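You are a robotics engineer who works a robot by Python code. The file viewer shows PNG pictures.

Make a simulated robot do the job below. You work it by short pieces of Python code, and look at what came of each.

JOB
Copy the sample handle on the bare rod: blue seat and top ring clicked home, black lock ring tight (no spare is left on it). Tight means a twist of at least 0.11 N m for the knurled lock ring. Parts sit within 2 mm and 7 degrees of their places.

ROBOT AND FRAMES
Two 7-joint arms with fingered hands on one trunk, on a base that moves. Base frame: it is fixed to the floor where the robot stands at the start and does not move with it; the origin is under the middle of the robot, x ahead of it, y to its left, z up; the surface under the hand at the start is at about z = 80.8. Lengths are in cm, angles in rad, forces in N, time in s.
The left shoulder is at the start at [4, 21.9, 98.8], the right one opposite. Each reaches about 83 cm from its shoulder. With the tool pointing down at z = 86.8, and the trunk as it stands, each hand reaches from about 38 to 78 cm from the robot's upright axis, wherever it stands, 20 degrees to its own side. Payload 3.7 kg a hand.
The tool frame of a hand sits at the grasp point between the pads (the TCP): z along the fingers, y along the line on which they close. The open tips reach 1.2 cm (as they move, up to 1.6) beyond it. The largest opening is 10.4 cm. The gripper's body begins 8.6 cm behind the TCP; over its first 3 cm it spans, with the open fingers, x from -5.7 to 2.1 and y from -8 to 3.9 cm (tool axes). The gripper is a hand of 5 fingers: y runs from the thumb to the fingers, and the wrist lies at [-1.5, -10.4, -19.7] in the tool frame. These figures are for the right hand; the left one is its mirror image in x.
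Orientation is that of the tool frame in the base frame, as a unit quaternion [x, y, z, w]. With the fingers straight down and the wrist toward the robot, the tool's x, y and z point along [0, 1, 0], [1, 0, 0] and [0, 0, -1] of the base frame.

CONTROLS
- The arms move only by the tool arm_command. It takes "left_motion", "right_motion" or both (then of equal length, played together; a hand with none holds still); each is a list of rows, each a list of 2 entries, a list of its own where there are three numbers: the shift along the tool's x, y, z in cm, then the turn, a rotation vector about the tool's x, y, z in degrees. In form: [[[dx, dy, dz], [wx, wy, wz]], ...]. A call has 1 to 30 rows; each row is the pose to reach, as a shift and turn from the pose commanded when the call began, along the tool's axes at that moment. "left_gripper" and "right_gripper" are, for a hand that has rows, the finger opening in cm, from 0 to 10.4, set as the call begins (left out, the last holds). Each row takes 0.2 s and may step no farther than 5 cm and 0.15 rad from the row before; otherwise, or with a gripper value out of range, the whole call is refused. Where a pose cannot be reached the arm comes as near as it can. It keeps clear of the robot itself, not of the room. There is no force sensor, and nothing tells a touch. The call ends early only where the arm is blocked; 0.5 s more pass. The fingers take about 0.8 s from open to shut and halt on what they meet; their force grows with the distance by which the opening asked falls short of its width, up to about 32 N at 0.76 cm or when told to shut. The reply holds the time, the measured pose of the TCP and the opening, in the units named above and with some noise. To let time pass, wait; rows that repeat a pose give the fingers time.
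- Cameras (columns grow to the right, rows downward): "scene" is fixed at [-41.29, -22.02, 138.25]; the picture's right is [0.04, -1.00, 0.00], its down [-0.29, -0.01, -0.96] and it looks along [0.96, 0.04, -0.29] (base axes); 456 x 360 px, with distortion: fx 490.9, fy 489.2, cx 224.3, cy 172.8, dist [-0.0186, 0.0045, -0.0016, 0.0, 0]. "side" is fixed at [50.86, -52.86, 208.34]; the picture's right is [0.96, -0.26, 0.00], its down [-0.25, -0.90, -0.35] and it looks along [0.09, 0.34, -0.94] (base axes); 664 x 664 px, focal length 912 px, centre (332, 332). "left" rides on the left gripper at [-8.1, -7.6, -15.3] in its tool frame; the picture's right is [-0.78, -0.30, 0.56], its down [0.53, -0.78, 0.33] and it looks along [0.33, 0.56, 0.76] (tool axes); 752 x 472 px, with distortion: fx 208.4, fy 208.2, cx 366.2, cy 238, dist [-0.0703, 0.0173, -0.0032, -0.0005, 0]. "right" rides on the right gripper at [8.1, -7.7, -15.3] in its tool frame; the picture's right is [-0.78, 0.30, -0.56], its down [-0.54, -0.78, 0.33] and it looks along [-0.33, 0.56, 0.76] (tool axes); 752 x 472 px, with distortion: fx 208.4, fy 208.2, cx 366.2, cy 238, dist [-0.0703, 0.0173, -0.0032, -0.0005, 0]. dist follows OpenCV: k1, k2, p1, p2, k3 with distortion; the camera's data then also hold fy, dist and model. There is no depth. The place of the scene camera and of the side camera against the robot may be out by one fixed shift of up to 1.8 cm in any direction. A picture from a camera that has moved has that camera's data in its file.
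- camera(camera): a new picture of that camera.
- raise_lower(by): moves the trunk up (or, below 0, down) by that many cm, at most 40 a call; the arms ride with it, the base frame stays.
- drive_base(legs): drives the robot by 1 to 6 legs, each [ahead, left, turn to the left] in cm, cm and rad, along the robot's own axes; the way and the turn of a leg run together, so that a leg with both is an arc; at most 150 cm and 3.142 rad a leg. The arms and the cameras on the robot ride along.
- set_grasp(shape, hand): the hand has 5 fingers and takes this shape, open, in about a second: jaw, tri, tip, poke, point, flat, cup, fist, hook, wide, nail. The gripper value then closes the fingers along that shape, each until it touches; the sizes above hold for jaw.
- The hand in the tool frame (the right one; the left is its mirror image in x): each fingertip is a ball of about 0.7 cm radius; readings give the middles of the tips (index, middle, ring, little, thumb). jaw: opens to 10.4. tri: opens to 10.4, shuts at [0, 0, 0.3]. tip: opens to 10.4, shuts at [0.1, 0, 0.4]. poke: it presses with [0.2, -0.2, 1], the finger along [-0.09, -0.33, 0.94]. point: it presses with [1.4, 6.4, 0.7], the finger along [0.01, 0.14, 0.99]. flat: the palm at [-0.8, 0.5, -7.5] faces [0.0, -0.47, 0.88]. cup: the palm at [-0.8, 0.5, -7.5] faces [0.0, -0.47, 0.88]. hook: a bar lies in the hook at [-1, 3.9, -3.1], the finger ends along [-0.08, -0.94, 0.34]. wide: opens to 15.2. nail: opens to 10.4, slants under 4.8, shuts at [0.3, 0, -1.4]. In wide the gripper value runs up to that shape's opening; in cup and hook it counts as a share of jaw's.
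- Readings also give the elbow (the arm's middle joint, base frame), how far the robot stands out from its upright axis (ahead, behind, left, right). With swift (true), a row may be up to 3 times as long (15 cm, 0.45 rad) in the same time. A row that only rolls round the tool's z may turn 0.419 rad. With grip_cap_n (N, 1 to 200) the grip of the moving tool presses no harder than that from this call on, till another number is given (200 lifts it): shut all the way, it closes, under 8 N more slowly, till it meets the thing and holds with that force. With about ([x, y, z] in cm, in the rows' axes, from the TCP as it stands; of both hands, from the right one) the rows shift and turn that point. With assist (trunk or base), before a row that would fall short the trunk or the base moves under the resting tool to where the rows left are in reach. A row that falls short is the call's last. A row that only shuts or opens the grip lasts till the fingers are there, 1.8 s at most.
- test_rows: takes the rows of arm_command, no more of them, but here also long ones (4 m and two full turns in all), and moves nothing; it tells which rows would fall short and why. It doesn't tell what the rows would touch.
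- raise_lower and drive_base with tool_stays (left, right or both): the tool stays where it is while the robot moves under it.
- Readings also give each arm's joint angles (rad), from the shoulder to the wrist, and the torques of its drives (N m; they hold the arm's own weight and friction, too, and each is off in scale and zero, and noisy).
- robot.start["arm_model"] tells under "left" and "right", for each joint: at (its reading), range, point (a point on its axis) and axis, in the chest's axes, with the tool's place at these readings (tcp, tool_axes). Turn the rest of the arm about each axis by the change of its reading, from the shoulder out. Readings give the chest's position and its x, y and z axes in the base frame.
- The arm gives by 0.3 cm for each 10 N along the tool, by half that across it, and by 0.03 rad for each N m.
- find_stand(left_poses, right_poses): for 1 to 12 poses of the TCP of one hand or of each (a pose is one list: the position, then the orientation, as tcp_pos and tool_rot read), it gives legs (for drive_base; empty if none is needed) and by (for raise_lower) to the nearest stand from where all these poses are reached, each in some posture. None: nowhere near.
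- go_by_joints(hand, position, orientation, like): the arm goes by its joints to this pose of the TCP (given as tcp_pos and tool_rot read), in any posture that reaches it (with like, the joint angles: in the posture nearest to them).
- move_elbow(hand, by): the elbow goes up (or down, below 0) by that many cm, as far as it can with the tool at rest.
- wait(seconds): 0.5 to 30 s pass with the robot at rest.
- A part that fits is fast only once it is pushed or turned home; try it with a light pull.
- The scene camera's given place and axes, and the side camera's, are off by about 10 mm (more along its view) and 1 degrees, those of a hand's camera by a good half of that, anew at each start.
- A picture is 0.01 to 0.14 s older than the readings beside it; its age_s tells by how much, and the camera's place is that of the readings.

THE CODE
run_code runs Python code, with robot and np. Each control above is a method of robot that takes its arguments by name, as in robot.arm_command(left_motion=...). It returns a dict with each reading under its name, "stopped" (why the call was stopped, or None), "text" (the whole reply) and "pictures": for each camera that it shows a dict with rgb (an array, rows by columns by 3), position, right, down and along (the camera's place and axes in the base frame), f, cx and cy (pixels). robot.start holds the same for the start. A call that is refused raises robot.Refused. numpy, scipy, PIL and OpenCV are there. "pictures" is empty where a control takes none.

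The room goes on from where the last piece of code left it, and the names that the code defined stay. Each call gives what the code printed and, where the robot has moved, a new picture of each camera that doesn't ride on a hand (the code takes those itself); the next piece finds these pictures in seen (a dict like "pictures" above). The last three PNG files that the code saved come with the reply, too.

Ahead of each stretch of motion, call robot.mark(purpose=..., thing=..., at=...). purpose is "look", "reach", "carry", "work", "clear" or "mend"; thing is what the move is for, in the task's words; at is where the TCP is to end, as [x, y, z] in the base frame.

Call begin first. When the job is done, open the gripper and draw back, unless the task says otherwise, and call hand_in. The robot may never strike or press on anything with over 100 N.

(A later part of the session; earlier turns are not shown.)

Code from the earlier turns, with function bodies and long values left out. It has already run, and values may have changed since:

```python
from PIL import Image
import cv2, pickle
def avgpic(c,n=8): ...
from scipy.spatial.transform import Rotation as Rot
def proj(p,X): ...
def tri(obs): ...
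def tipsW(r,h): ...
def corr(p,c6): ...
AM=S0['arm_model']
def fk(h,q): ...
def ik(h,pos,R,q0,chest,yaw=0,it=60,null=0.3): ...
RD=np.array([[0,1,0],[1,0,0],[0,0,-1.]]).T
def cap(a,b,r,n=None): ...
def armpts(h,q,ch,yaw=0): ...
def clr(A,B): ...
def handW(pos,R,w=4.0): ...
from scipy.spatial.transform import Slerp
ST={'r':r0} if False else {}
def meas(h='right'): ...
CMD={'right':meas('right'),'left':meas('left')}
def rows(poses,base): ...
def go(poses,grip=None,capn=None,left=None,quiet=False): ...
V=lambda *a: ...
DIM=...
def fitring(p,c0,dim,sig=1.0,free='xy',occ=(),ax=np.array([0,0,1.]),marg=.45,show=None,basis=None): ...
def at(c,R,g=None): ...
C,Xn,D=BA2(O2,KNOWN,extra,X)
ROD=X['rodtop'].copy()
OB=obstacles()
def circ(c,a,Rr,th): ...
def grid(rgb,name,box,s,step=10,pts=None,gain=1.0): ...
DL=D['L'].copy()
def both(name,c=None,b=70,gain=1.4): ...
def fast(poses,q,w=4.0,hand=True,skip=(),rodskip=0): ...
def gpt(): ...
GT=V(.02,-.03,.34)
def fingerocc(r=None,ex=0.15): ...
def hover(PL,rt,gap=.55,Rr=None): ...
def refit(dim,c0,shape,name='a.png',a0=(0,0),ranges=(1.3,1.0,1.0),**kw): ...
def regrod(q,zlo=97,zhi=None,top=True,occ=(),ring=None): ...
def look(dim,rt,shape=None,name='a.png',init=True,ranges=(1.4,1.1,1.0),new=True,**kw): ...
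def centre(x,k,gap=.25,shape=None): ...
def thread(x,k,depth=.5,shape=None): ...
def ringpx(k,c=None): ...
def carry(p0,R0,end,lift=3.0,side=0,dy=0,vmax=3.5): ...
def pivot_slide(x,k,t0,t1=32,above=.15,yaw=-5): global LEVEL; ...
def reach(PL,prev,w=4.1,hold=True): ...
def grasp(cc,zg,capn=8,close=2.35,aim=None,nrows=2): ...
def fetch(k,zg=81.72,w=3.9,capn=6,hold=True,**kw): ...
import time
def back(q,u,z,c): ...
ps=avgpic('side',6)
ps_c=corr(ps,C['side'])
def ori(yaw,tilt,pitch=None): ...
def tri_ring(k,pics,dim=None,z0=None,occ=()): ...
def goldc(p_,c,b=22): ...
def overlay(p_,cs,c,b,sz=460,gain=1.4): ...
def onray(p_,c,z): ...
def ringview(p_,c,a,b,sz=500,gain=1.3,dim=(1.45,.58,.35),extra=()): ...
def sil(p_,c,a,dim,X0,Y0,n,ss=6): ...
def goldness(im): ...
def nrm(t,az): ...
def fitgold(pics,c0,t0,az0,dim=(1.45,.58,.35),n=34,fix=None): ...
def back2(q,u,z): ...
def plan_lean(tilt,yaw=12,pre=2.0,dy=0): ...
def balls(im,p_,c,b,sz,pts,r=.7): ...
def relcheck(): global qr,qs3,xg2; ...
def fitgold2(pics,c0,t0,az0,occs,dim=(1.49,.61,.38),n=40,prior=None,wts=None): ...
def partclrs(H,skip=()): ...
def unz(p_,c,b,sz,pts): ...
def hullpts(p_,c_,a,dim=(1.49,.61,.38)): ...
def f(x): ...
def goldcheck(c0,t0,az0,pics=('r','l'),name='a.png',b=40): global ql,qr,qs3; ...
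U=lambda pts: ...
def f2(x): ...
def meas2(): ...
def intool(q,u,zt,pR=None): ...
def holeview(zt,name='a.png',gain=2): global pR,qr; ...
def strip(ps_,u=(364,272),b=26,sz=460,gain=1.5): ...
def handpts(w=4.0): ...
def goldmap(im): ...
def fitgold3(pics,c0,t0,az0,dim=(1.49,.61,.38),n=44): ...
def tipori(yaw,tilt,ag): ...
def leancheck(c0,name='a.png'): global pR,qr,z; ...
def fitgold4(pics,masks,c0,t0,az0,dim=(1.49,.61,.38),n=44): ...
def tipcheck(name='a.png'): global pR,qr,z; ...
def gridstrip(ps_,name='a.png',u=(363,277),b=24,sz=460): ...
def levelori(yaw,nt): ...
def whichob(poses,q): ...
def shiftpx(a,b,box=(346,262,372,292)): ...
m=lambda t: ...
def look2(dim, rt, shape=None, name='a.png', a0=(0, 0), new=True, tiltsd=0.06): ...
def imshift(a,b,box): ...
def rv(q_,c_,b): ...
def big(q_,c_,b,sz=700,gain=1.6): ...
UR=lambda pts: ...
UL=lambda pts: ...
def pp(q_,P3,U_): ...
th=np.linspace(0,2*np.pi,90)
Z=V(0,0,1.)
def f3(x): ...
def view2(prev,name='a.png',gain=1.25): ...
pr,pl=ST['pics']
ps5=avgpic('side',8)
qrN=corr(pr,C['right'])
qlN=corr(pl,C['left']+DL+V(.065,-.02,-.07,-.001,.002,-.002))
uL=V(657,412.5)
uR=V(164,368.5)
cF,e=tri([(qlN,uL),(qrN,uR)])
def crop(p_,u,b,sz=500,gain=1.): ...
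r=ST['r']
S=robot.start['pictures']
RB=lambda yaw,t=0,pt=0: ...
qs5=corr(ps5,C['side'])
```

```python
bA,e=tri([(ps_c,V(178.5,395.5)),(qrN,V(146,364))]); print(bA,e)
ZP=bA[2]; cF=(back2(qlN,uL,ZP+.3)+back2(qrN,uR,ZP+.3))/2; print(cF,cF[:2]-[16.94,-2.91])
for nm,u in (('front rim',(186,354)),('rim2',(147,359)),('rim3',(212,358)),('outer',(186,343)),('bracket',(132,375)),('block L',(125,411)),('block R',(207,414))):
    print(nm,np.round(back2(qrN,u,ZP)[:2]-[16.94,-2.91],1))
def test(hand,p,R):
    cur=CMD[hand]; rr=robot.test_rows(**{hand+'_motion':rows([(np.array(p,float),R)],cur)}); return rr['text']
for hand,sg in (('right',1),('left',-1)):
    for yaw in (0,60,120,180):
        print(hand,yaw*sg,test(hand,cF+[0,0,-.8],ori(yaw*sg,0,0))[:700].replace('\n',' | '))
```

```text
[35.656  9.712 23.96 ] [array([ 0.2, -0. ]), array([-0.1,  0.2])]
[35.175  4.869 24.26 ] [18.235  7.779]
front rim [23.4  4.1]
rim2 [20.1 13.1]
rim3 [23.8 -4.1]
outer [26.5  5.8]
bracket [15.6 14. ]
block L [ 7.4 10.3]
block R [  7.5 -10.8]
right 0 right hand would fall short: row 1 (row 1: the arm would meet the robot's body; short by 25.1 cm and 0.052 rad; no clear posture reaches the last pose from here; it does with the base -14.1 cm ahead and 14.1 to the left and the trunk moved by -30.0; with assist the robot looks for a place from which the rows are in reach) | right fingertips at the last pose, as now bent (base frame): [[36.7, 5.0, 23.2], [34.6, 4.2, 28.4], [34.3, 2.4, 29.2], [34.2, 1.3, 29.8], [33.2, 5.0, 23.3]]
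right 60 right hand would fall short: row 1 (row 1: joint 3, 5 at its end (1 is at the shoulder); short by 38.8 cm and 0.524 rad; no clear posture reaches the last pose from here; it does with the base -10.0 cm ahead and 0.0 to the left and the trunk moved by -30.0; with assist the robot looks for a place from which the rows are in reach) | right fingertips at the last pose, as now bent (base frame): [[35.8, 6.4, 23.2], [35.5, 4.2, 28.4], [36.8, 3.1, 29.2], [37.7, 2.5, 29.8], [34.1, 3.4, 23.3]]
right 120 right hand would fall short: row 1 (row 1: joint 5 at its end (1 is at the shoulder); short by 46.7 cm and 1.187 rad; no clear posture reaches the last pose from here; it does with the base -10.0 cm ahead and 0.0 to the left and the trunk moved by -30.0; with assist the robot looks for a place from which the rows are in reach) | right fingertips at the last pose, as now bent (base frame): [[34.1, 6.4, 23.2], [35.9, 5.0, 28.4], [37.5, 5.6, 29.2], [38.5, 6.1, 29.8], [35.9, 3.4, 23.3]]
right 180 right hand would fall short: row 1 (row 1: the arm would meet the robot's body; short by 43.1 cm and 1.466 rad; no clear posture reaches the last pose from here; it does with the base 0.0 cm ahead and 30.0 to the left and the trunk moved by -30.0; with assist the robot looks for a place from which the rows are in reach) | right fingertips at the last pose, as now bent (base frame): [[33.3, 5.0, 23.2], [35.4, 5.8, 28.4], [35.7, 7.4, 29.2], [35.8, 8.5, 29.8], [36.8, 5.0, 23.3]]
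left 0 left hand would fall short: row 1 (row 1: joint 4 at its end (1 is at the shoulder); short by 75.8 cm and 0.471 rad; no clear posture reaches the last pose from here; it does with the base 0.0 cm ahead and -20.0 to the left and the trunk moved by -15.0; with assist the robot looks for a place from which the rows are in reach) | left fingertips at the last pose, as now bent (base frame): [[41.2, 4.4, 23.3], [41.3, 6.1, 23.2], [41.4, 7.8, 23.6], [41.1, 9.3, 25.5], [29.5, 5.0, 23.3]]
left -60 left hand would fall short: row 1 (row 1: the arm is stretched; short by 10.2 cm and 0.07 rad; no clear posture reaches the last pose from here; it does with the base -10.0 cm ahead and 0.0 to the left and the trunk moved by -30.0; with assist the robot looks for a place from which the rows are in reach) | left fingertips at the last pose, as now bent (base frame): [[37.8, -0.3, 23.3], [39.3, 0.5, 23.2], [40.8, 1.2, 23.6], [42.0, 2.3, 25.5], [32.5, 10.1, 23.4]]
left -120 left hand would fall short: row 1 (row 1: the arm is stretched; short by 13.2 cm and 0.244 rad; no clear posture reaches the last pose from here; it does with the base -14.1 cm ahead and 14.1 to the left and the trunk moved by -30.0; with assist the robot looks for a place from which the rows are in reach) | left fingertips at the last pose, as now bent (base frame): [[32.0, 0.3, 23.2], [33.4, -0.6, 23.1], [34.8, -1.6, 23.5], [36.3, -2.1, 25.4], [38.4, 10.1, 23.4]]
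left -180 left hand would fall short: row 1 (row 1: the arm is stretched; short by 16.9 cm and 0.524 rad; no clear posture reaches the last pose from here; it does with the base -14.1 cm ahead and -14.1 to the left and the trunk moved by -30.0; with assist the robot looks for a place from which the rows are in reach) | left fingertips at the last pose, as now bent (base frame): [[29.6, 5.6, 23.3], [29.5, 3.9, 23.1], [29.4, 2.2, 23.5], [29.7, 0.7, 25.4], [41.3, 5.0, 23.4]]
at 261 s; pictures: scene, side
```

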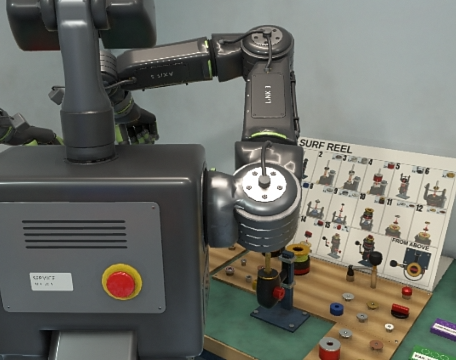

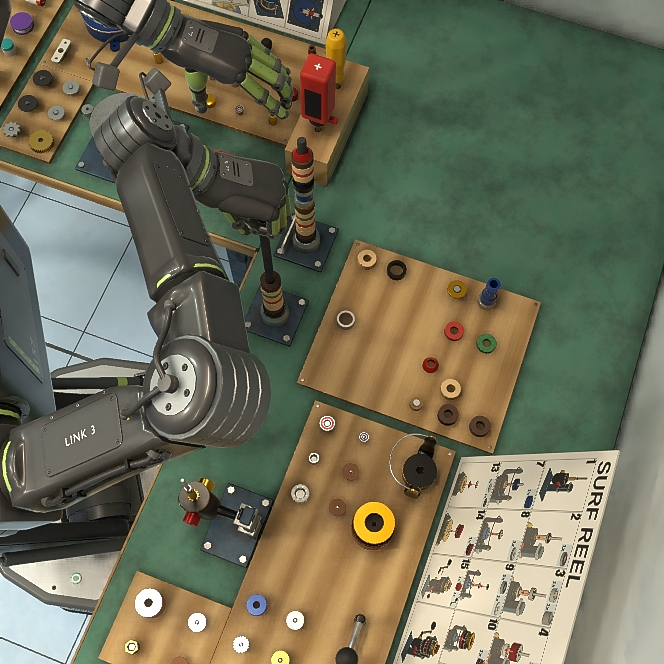

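```python
def stand(hand,p,R):
    rr=robot.find_stand(**{hand+'_poses':[list(map(float,p))+Rot.from_matrix(R).as_quat().tolist()]}); return rr.get('legs'),rr.get('by')
t0=time.time()
for hand,sg in (('right',1),('left',-1)):
    for yaw in (0,45,90,135):
        out=[]
        for zz in (25,26.5,28,31,36):
            l,b=stand(hand,V(*cF[:2],zz),ori(yaw*sg,0,0)); out.append('%s:%s'%(zz,('OK by %s'%b) if l==[] else 'x'))
        print(hand,yaw*sg,out)
print(time.time()-t0)
```

```text
right 0 ['25:x', '26.5:OK by -30.0', '28:OK by -30.0', '31:OK by -30.0', '36:OK by -20.0']
right 45 ['25:x', '26.5:OK by -30.0', '28:OK by -30.0', '31:OK by -20.0', '36:OK by -20.0']
right 90 ['25:x', '26.5:OK by -30.0', '28:OK by -30.0', '31:OK by -20.0', '36:OK by -20.0']
right 135 ['25:x', '26.5:OK by -30.0', '28:OK by -30.0', '31:OK by -30.0', '36:OK by -30.0']
left 0 ['25:x', '26.5:OK by -20.0', '28:OK by -20.0', '31:OK by -20.0', '36:OK by -10.0']
left -45 ['25:x', '26.5:OK by -20.0', '28:OK by -20.0', '31:OK by -20.0', '36:OK by -10.0']
left -90 ['25:x', '26.5:OK by -20.0', '28:OK by -20.0', '31:OK by -20.0', '36:OK by -20.0']
left -135 ['25:x', '26.5:OK by -30.0', '28:OK by -30.0', '31:OK by -20.0', '36:OK by -20.0']
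11.36407208442688
at 261 s; pictures: scene, side
```

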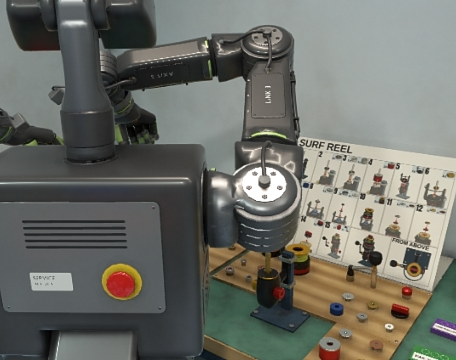

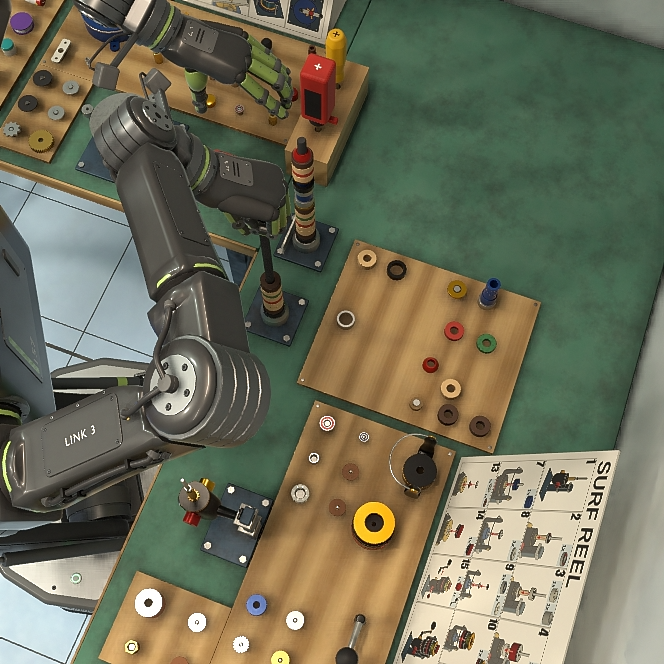

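```python
def limit(hand,xy,R,lo=22.,hi=29.,n=7):
    for i in range(n):
        mid=(lo+hi)/2; l,b=stand(hand,V(*xy,mid),R)
        if l==[]: hi=mid
        else: lo=mid
    return hi
for hand,yaw,tilt,pt in (('right',45,0,0),('right',45,20,0),('right',45,0,-25),('left',-45,0,0)):
    R=ori(yaw,tilt,pt); zl=limit(hand,cF[:2],R); t=np.array(ST['r'][hand+'_fingertips'])@R.T
    print(hand,yaw,tilt,pt,'tcp limit %.2f'%zl,'lowest tip centre %.2f'%(zl+t[:,2].min()))
# plate height from more bolt holes and stripe ends
for us,ur in (((178.5,395.5),(146,364)),((174,402.5),(148.5,370)),((162.5,399),(137,377.5)),((152,401.5),(130.5,386.5)),((163,393),(132,375))):
    print(tri([(ps_c,V(*us)),(qrN,V(*ur))]))
```

```text
right 45 0 0 tcp limit 26.38 lowest tip centre 25.93
right 45 20 0 tcp limit 26.43 lowest tip centre 26.00
right 45 0 -25 tcp limit 27.09 lowest tip centre 25.97
left -45 0 0 tcp limit 26.27 lowest tip centre 25.90
(array([35.656,  9.712, 23.96 ]), [array([ 0.2, -0. ]), array([-0.1,  0.2])])
(array([34.425,  8.246, 24.63 ]), [array([-0.2,  0. ]), array([ 0.1, -0.1])])
(array([32.223,  9.686, 24.388]), [array([-0.2, -0. ]), array([ 0.1, -0.1])])
(array([29.973,  9.748, 24.283]), [array([-0.2, -0. ]), array([ 0.2, -0.2])])
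(array([32.555, 11.132, 23.827]), [array([-0., -0.]), array([ 0., -0.])])
at 261 s; pictures: scene, side
```

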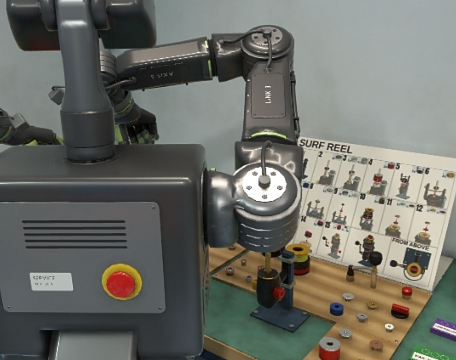

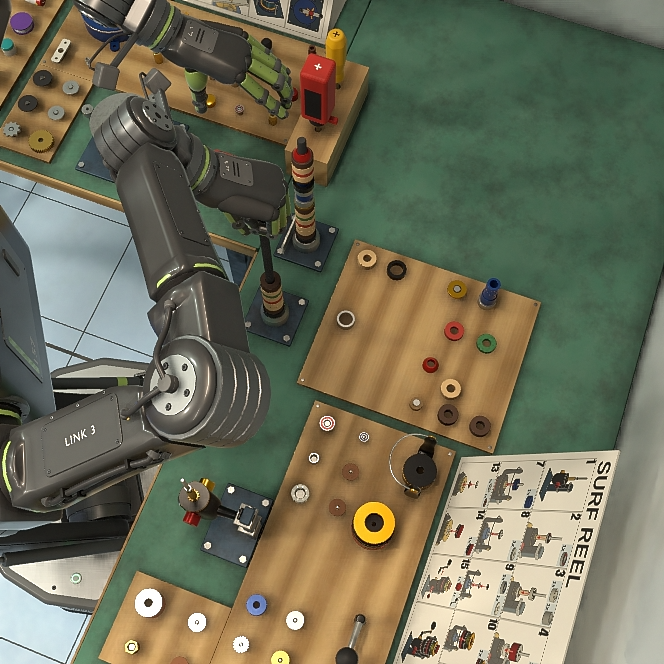

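```python
for xy in ((50,-10),(45,-30),(30,-38)):
    for yaw,tilt in ((0,0),(45,0),(45,27),(90,0)):
        print(xy,yaw,tilt,stand('right',V(*xy,.3),ori(yaw,tilt,0)))
for nm,us in (('right table edge',[(256,250),(240,280),(160,470),(78,650)]),('left table edge',[(256,250),(120,205),(0,160)])):
    print(nm,[np.round(back2(qs5,u,80.)[:2],1) for u in us])
```

```text
(50, -10) 0 0 (None, None)
(50, -10) 45 0 (None, None)
(50, -10) 45 27 (None, None)
(50, -10) 90 0 (None, None)
(45, -30) 0 0 (None, None)
(45, -30) 45 0 (None, None)
(45, -30) 45 27 (None, None)
(45, -30) 90 0 (None, None)
(30, -38) 0 0 (None, None)
(30, -38) 45 0 (None, None)
(30, -38) 45 27 (None, None)
(30, -38) 90 0 (None, None)
right table edge [array([56.6, 11. ]), array([53.1,  6.7]), array([ 35.6, -19.2]), array([ 20.5, -40.2])]
left table edge [array([56.6, 11. ]), array([37.6, 24.2]), array([20.3, 37.1])]
at 261 s; pictures: scene, side
```

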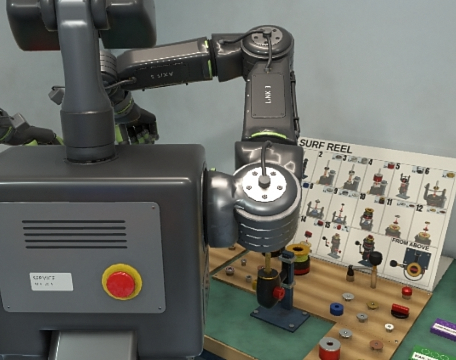

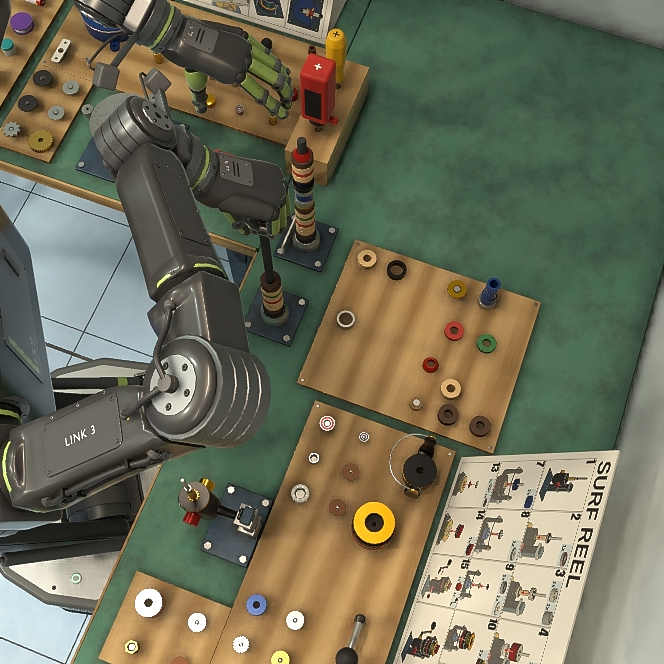

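```python
SHAPE='tip'; G=GT; PITCH=0; LEFTQ=np.array(ST['r']['left_joint angles']); LEFTPOSE=CMD['left']; STAND=np.array(ST['r']['robot x, y, heading'])
cur=CMD['right']; R1=ori(-5,28,0); m=lambda t:Slerp([0,1],Rot.from_matrix([cur[1],R1]))(t).as_matrix(); err=V(-.13,-.05,.15); AIM=V(.1,-.06,.34)
W=[(108.6,.03),(108.4,.17),(108.0,.35),(107.4,.55),(106.5,.74),(105.3,.9),(103.6,1),(101.2,1),(98.4,1),(95.8,1),(94,1),(93.0,1),(92.62,1)]
pa=[at(V(*ROD[:2],z_)-err,m(t),AIM) for z_,t in W]
print([round(float(clr(handW(p,R,3.9),OB['rod'])),2) for p,R in pa]); q1,a=fast(pa,np.array(ST['r']['right_joint angles']),3.9,hand=False); print(a); assert a['arm']>3
robot.mark(purpose='mend',thing='brown ring',at=np.round(pa[-1][0],1).tolist())
r=go(pa,grip=3.9,capn=30); both('a.png',b=35); print(gpt(),tipsW(r,'right')[[0,4]],meas2()[0]+meas()[1]@AIM)
pR=meas2(); cc=fitring(corr(ST['pics'][0],C['right']),V(*ROD[:2],93.1),DIM['brown'],.7,'xy',occ=fingerocc()+[(ROD,V(*ROD[:2],93.3),.65)])[0]; print('in tool',pR[1].T@(cc-[0,0,.5]-pR[0]))
```

```text
[1.06, 1.07, 1.07, 1.06, 0.71, 0.88, 1.06, 1.03, 1.03, 1.06, 1.06, 1.06, 1.04]
{'arm': 6.9, 'rod': 99.0, 'hand': 99.0, 'part': 99.0, 'mg': 0.23, 'q6': 1.25, 'er': 0.0, 'ez': 114.7}
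t 264.0 stop None tcp [56.84 -0.36 92.84] err [-0.2    0.022  0.117] rot [-0.07 -0.1   0.38] w 3.44 elbow [49.19, -38.83, 114.58] chest z 112.44
   q [1.653, 0.515, -1.768, 2.286, -2.421, 1.26, -0.927] tq [12.31, -1.2, 5.42, 0.62, -0.78, -0.02, 0.02] tips [-0.04, 2.61, 0.37] [-0.04, -2.75, 0.27]
[56.825 -0.181 92.549] [[59.453 -0.433 92.499]
 [54.107 -0.048 92.578]] [56.928 -0.019 92.559]
in tool [-0.032  0.099  0.223]
at 264 s; pictures: scene, side, a.png
```

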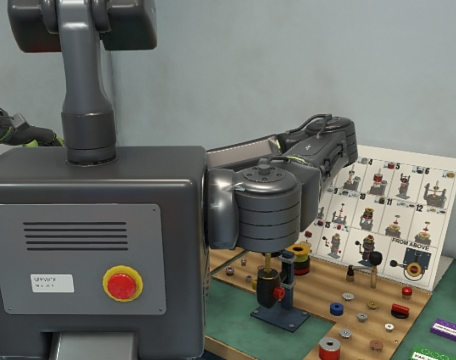

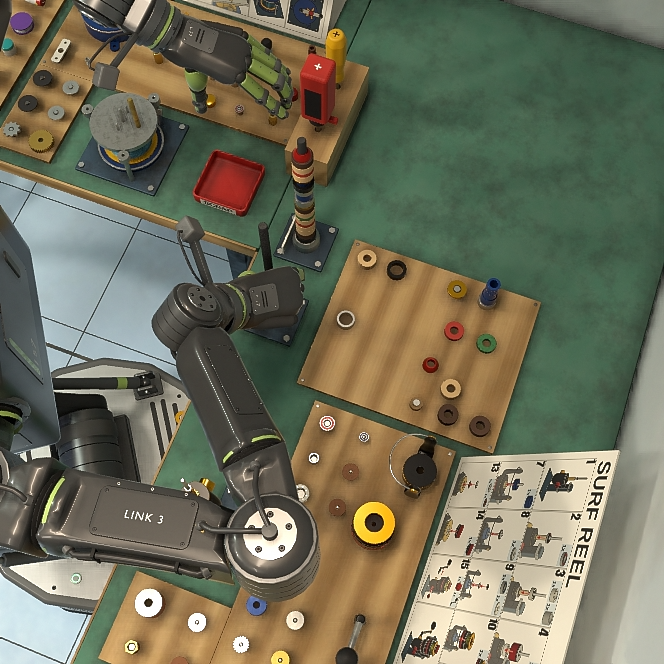

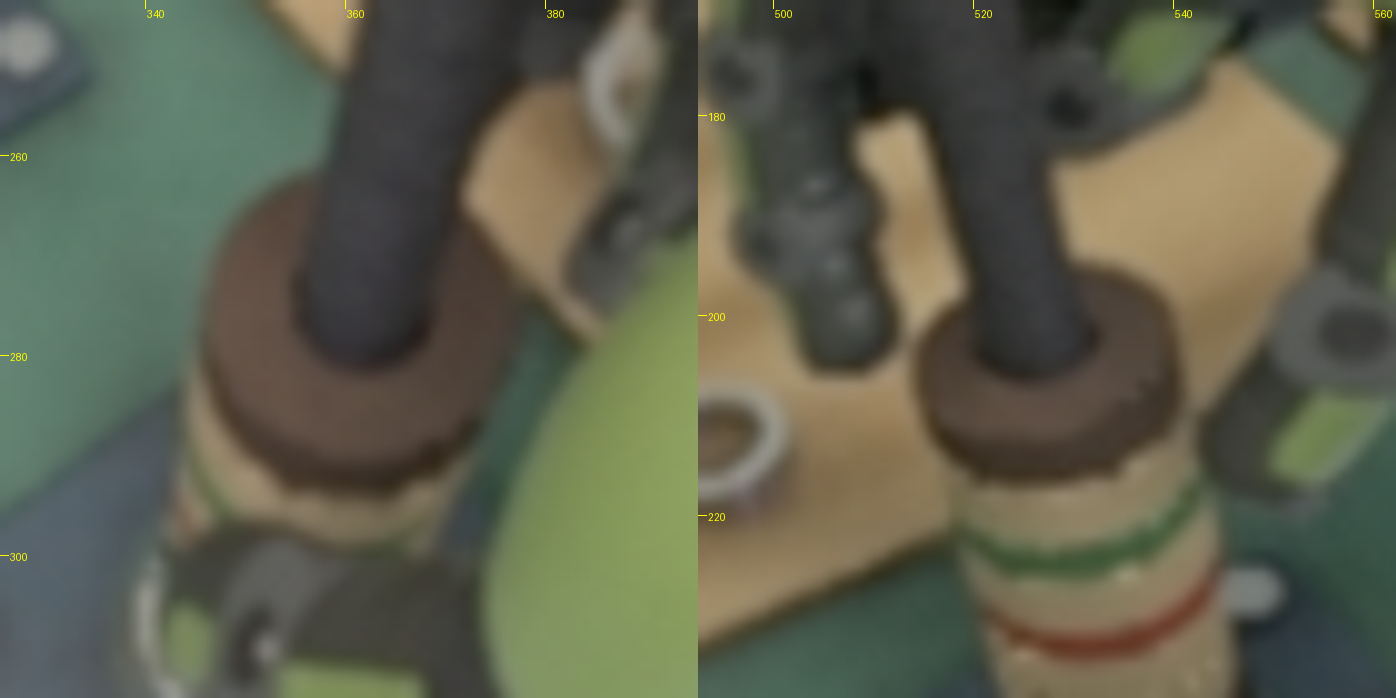

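```python
ps=avgpic('side',4); pc=avgpic('scene',4)
Image.fromarray(np.asarray(ps['rgb']).astype(np.uint8)).resize((1328,1328),Image.LANCZOS).save('a.png')
Image.fromarray(np.asarray(pc['rgb']).astype(np.uint8)).resize((1368,1080),Image.LANCZOS).save('b.png')
pr=avgpic('right',3); pl=avgpic('left',3)
Image.fromarray(np.concatenate([np.asarray(pr['rgb']),np.asarray(pl['rgb'])],0).astype(np.uint8)).resize((1128,1416),Image.LANCZOS).save('c.png')
print(ST['r']['text'])
```

```text
clock: 264.0
left_tcp_pos: [58.35, 19.07, 105.91]
left_tool_rot: [0.845, 0.518, 0.07, 0.111]
left_gripper_width: 10.33
left_shape: jaw
left_fingertips: [[-0.61, 5.83, 0.3], [1.09, 5.88, 0.37], [2.79, 6.04, 0.06], [4.26, 5.71, -1.98], [0.0, -5.92, 0.23]]
left_joint angles: [1.08, 1.271, -0.604, 2.334, 1.344, -1.241, 0.548]
left_joint torques: [7.76, 3.98, 5.23, -0.67, -0.5, 0.85, -0.04]
left_elbow: [30.34, 49.33, 109.1]
right_tcp_pos: [56.84, -0.36, 92.84]
right_tool_rot: [0.713, 0.658, 0.178, -0.163]
right_gripper_width: 3.44
right_shape: tip
right_fingertips: [[-0.04, 2.61, 0.37], [-0.88, -0.42, -4.78], [-2.45, -0.71, -5.6], [-3.59, -0.81, -6.13], [-0.04, -2.75, 0.27]]
right_joint angles: [1.653, 0.515, -1.768, 2.286, -2.421, 1.26, -0.927]
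right_joint torques: [12.31, -1.2, 5.42, 0.62, -0.78, -0.02, 0.02]
right_elbow: [49.19, -38.83, 114.58]
right joints allow a turn about the tool's z of: [4.887, -2.793]
trunk travel left (down, up): [-36.5, 10.7]
robot x, y, heading: [16.94, -2.91, 0.003]
stands out: [49.2, 36.7, 59.4, 42.2]
chest position: [16.81, -2.81, 112.44]
chest axes: [[1.0, -0.0001, -0.0014], [0.0001, 1.0, -0.0011], [0.0014, 0.0011, 1.0]]
at 264 s; pictures: a.png, b.png, c.png
```

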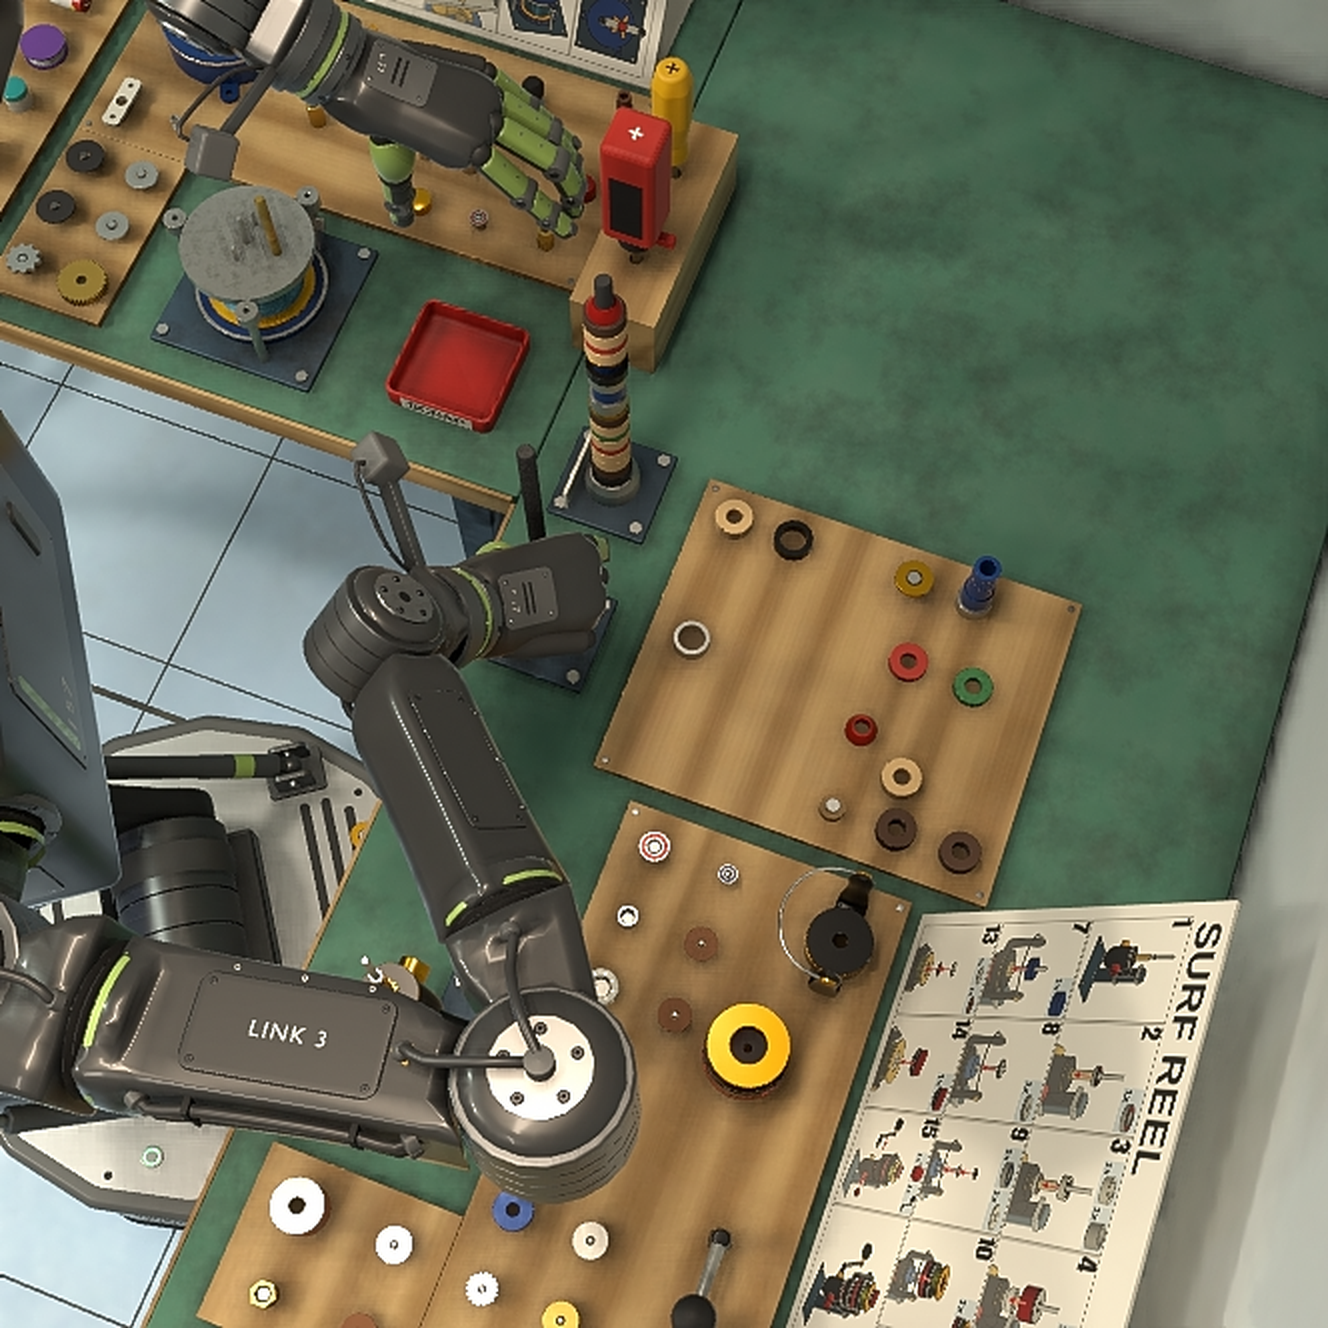

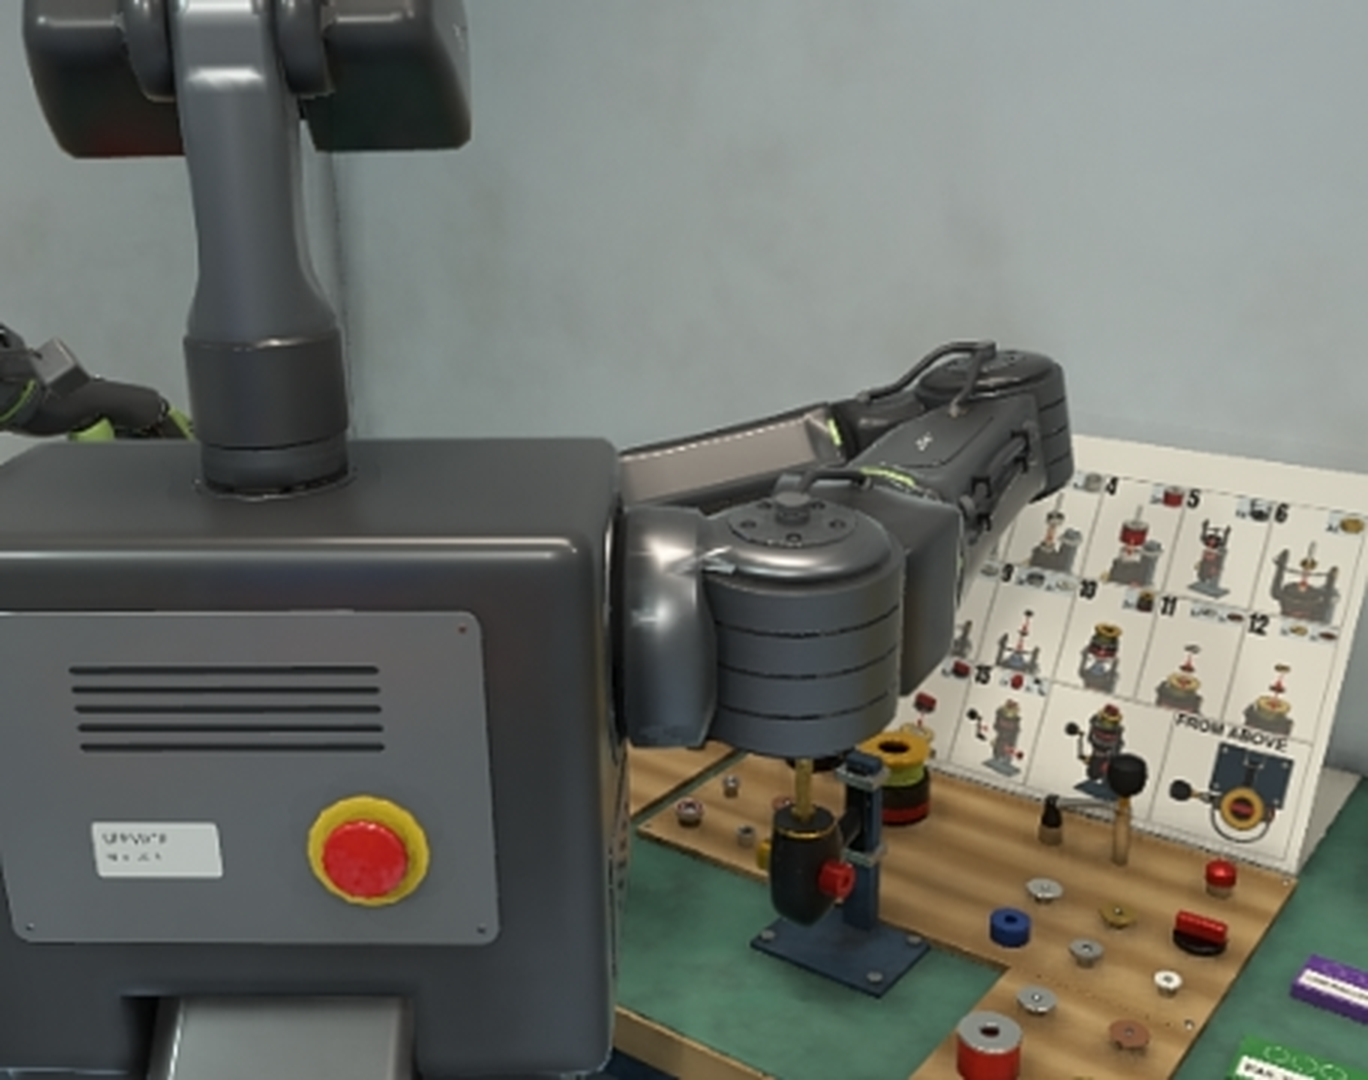

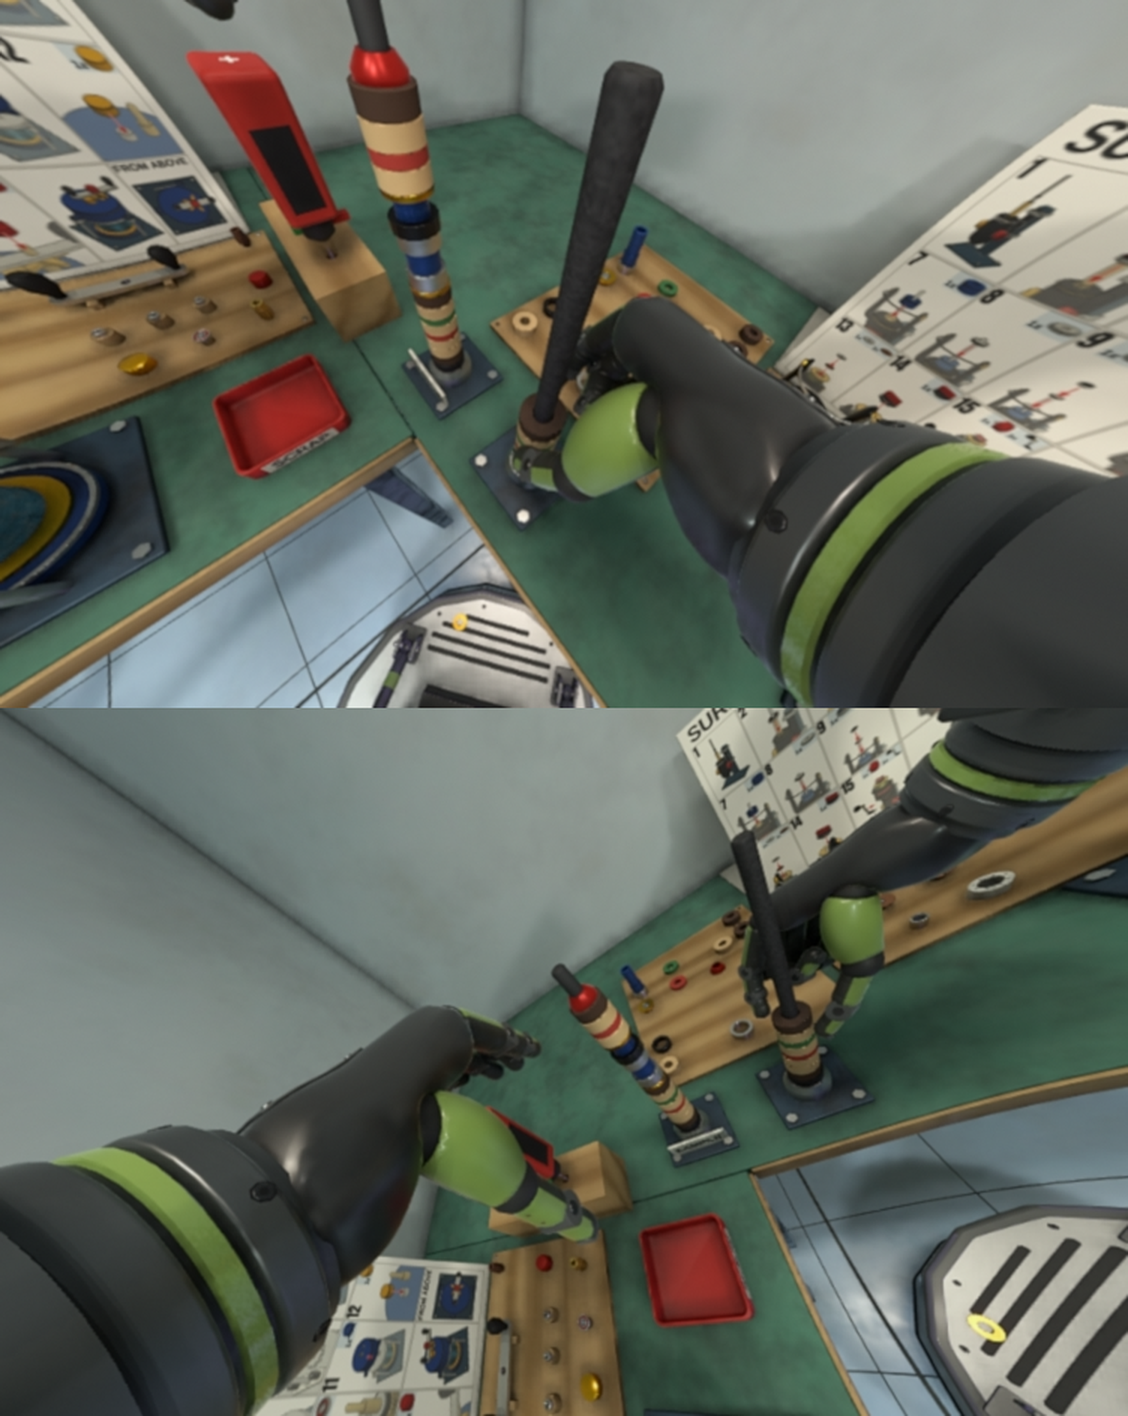

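```python
for h in('left','right'): print(h,np.round(AM[h]['range'],2).tolist(), np.round(fk(h,AM[h]['at'])[2],1).tolist())
gr=V(18.2,7.8,24.4)
def tabclr(A,stand):  # A spheres rel. to robot
    Wd=A[:,:2]+np.array(stand[:2]); out=[]
    for n in ([-.817,.576],[-.583,-.812]):
        d=(Wd-[56.6,11])@np.array(n); dz=np.maximum(np.maximum(A[:,2]-84,76-A[:,2]),0)
        out.append(round(float((np.hypot(np.maximum(d,0),dz)-A[:,3]).min()),1))
    return out
q0=np.array(ST['r']['right_joint angles'])
rng=np.random.default_rng(0); rg=np.array(AM['right']['range'])
for by in(-20,-25,-30,-35):
  ch=V(0,0,112.5+by)
  for yaw in (45,60,75,90):
    for tilt in (0,27):
        R=ori(yaw,tilt,0); p=gr+[0,0,1.]-R@GT; sols=[]
        for s in range(8):
            qs=q0 if s==0 else rng.uniform(rg[:,0],rg[:,1])
            q,e,mg,el=ik('right',p,R,qs,ch,it=70)
            if e<.1 and el[1]<-15 and el[0]>-5: sols.append((mg,q,el))
        if sols:
            mg,q,el=max(sols,key=lambda t:t[0]); print(by,yaw,tilt,'mg %.2f'%mg,'el',np.round(el),np.round(q,2),tabclr(armpts('right',q,ch),(-6,-1)))
        else: print(by,yaw,tilt,'none')
```

```text
left [[-1.15, 2.97], [-0.4, 2.57], [-2.57, 2.57], [0.03, 2.51], [-2.86, 2.86], [-2.01, 2.01], [-3.0, 3.0]] [[3.8, 15.1, 0.1], [3.8, 21.9, 0.1], [11.3, 27.6, 1.3], [29.5, 39.8, 5.6], [34.5, 35.8, 12.6], [42.1, 24.6, 27.3], [45.4, 24.6, 22.9]]
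right [[-1.15, 2.97], [-0.4, 2.57], [-2.57, 2.57], [0.03, 2.51], [-2.86, 2.86], [-2.01, 2.01], [-3.0, 3.0]] [[3.8, -15.1, 0.1], [3.8, -21.9, 0.1], [11.3, -27.7, 0.8], [29.7, -40.0, 3.6], [35.6, -35.2, 9.4], [44.9, -22.4, 21.5], [48.2, -22.4, 17.1]]
-20 45 0 none
-20 45 27 mg 0.64 el [ 14. -28.  63.] [ 0.35  0.24 -1.71  1.1  -0.29 -0.11  1.49] [14.0, 47.6]
-20 60 0 mg 0.59 el [  9. -26.  61.] [ 0.16  0.19 -1.47  1.23 -0.22 -0.48  0.65] [18.9, 44.4]
-20 60 27 mg 0.51 el [  7. -24.  61.] [ 0.07  0.11 -0.96  1.   -1.96  0.57  2.34] [20.8, 45.6]
-20 75 0 mg 0.16 el [ -1. -19.  61.] [-0.22 -0.05 -0.65  1.2  -2.7   0.6   2.11] [24.1, 43.6]
-20 75 27 mg 0.43 el [ 22. -22.  66.] [ 0.64  0.05 -2.14  0.86 -0.42  0.29  1.72] [9.9, 42.9]
-20 90 0 mg 0.42 el [  6. -23.  61.] [ 0.03  0.1  -1.02  1.15 -2.44  0.62  2.13] [21.7, 42.4]
-20 90 27 mg 0.37 el [ 16. -19.  63.] [ 0.38 -0.03 -1.32  0.65 -1.57  0.82  1.92] [16.8, 40.5]
-25 45 0 none
-25 45 27 mg 0.75 el [ 15. -31.  59.] [ 0.38  0.35 -1.69  1.38  0.03 -0.28  1.17] [14.7, 47.6]
-25 60 0 mg 0.64 el [  5. -28.  56.] [ 0.01  0.24 -1.24  1.48 -0.09 -0.63  0.29] [21.3, 44.4]
-25 60 27 mg 0.48 el [  2. -23.  56.] [-0.11  0.08 -0.69  1.3  -2.3   0.82  2.46] [23.1, 45.6]
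-25 75 0 mg 0.68 el [ 10. -29.  57.] [ 0.19  0.28 -1.42  1.46  0.22 -0.58  0.04] [18.5, 43.6]
-25 75 27 mg 0.62 el [ 14. -27.  58.] [ 0.3   0.22 -1.31  1.19  1.28 -0.66 -0.64] [17.2, 43.1]
-25 90 0 mg 0.28 el [  3. -24.  56.] [-0.07  0.13 -0.92  1.42 -2.58  0.81  2.21] [22.7, 42.4]
-25 90 27 mg 0.53 el [ 22. -24.  61.] [ 0.62  0.13 -1.8   1.04 -1.31  0.6   2.23] [12.2, 40.5]
-30 45 0 mg 0.63 el [  1. -27.  51.] [-0.1   0.23 -1.18  1.69 -0.33 -0.86  0.55] [22.7, 44.7]
-30 45 27 mg 0.80 el [  8. -33.  53.] [ 0.14  0.4  -1.29  1.62  0.4  -0.5   0.5 ] [19.4, 47.6]
-30 60 0 mg 0.73 el [ 11. -30.  53.] [ 0.23  0.33 -1.52  1.69 -0.09 -0.82  0.59] [19.2, 44.4]
-30 60 27 mg 0.42 el [ -1. -22.  51.] [-0.21  0.05 -0.58  1.54 -2.45  1.01  2.54] [23.0, 45.6]
-30 75 0 none
-30 75 27 mg 0.55 el [  6. -25.  51.] [ 0.03  0.15 -0.83  1.44  0.9  -1.04 -0.64] [22.1, 43.1]
-30 90 0 mg 0.73 el [ 16. -30.  55.] [ 0.42  0.33 -1.59  1.63  0.52 -0.67 -0.14] [16.5, 42.4]
-30 90 27 mg 0.58 el [ 14. -26.  53.] [ 0.32  0.19 -1.2   1.31 -1.94  1.    2.43] [18.9, 40.5]
-35 45 0 mg 0.64 el [  1. -28.  46.] [-0.13  0.24 -1.16  1.88 -0.3  -1.01  0.46] [23.0, 44.7]
-35 45 27 mg 0.70 el [  2. -31.  47.] [-0.1   0.34 -0.96  1.82  0.46 -0.76  0.2 ] [22.6, 47.6]
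-35 60 0 mg 0.63 el [ 11. -31.  48.] [ 0.23  0.35 -1.48  1.88 -0.04 -0.97  0.52] [20.6, 44.4]
-35 60 27 mg 0.72 el [  5. -30.  47.] [ 0.02  0.32 -0.97  1.74  0.74 -0.89 -0.13] [22.1, 45.6]
-35 75 0 mg 0.65 el [ 11. -31.  48.] [ 0.23  0.36 -1.39  1.86  0.23 -0.9   0.1 ] [20.6, 43.6]
-35 75 27 mg 0.67 el [  9. -29.  47.] [ 0.12  0.26 -0.99  1.64  0.93 -1.05 -0.4 ] [21.7, 43.1]
-35 90 0 mg 0.70 el [ 12. -31.  48.] [ 0.24  0.34 -1.32  1.82  0.51 -0.93 -0.33] [20.5, 42.4]
-35 90 27 mg 0.67 el [ 17. -29.  49.] [ 0.42  0.27 -1.29  1.52  1.22 -1.01 -0.51] [19.1, 40.5]
at 264 s; pictures: none, as the robot has not moved
```

```python
LH=np.r_[cap([-.6,5.9,.3],[-1.3,4,-7],1.),cap([1.1,5.9,.3],[.5,4,-7],1.),cap([2.8,6,0],[2.4,4,-7],1.),cap([4.3,5.7,-1.9],[4.1,3,-7],1.),cap([0,-6,.2],[-.5,-4,-8],1.6),
      cap([-.4,2,-8.3],[4.1,1.2,-7.8],1.7),cap([-.2,-1,-10.2],[3.8,-1.5,-10.2],1.9),cap([.5,-3.5,-11.5],[3,-3.5,-11.5],2.5),cap([1.5,-5.5,-13.3],[1.5,-10.4,-19.7],3.8),cap([-8.1,-7.7,-15.3],[-8.6,-8.5,-16.3],1.9)]
def lhW(p,R): return np.c_[LH[:,:3]@R.T+p,LH[:,3]]
cl_=V(-8.1,-7.6,-15.3); Lr,Ld,La=V(-.78,-.30,.56),V(.53,-.78,.33),V(.33,.56,.76)
chL=V(0,0,82.5); RHs=np.concatenate([handW(*at(gr+[0,0,1.],ori(y,t,0),GT),4) for y in(60,90,120) for t in(0,27)])
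rng=np.random.default_rng(1); res=[]
qh=np.array([.3,.3,1.2,1.4,0,-.5,0.])
for i in range(6000):
    az=np.radians(rng.uniform(10,110)); elv=np.radians(rng.uniform(30,60)); d=rng.uniform(19,26)
    cam=gr+d*V(np.cos(az)*np.cos(elv),np.sin(az)*np.cos(elv),np.sin(elv))
    R=Rot.from_euler('z',rng.uniform(-180,180),degrees=True).as_matrix()@Rot.from_rotvec(np.r_[rng.normal(0,.45,2),0]).as_matrix()@RD
    v=R.T@(gr-cam)/d
    if v@La<.75: continue
    p=cam-R@cl_; Hh=lhW(p,R)
    if (Hh[:,2]-Hh[:,3]).min()<28.5: continue
    if clr(Hh,RHs)<4: continue
    los=cap(cam+(gr-cam)*.2,gr,2.2)
    if clr(los,Hh[:-3])<0: continue
    if Hh[:,0].min()<16 and Hh[Hh[:,0]<16][:,1].min()<26: continue
    q,e,mg,el=ik('left',p,R,qh,chL,it=40)
    if e<.1 and mg>.3 and el[1]>22:
        A=armpts('left',q,chL); tc=min(min(tabclr(A+[0,0,dz,0],(-4,-2.9))) for dz in(0,10,20,30))
        if tc>4: res.append((np.abs(q-LEFTQ).max(),np.degrees(az),np.degrees(elv),d,p,R,q,mg,el,tc,v@La))
print(len(res))
for r_ in sorted(res,key=lambda t:t[0])[:14]: print('dq %.2f az %.0f el %.0f d %.0f'%r_[:4],'p',np.round(r_[4]),'z',np.round(r_[5][:,2],2),'y',np.round(r_[5][:,1],2),'q',np.round(r_[6],2),'mg %.2f'%r_[7],np.round(r_[8]),r_[9],'%.2f'%r_[10])
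```

```text
0
at 264 s; pictures: none, as the robot has not moved
```

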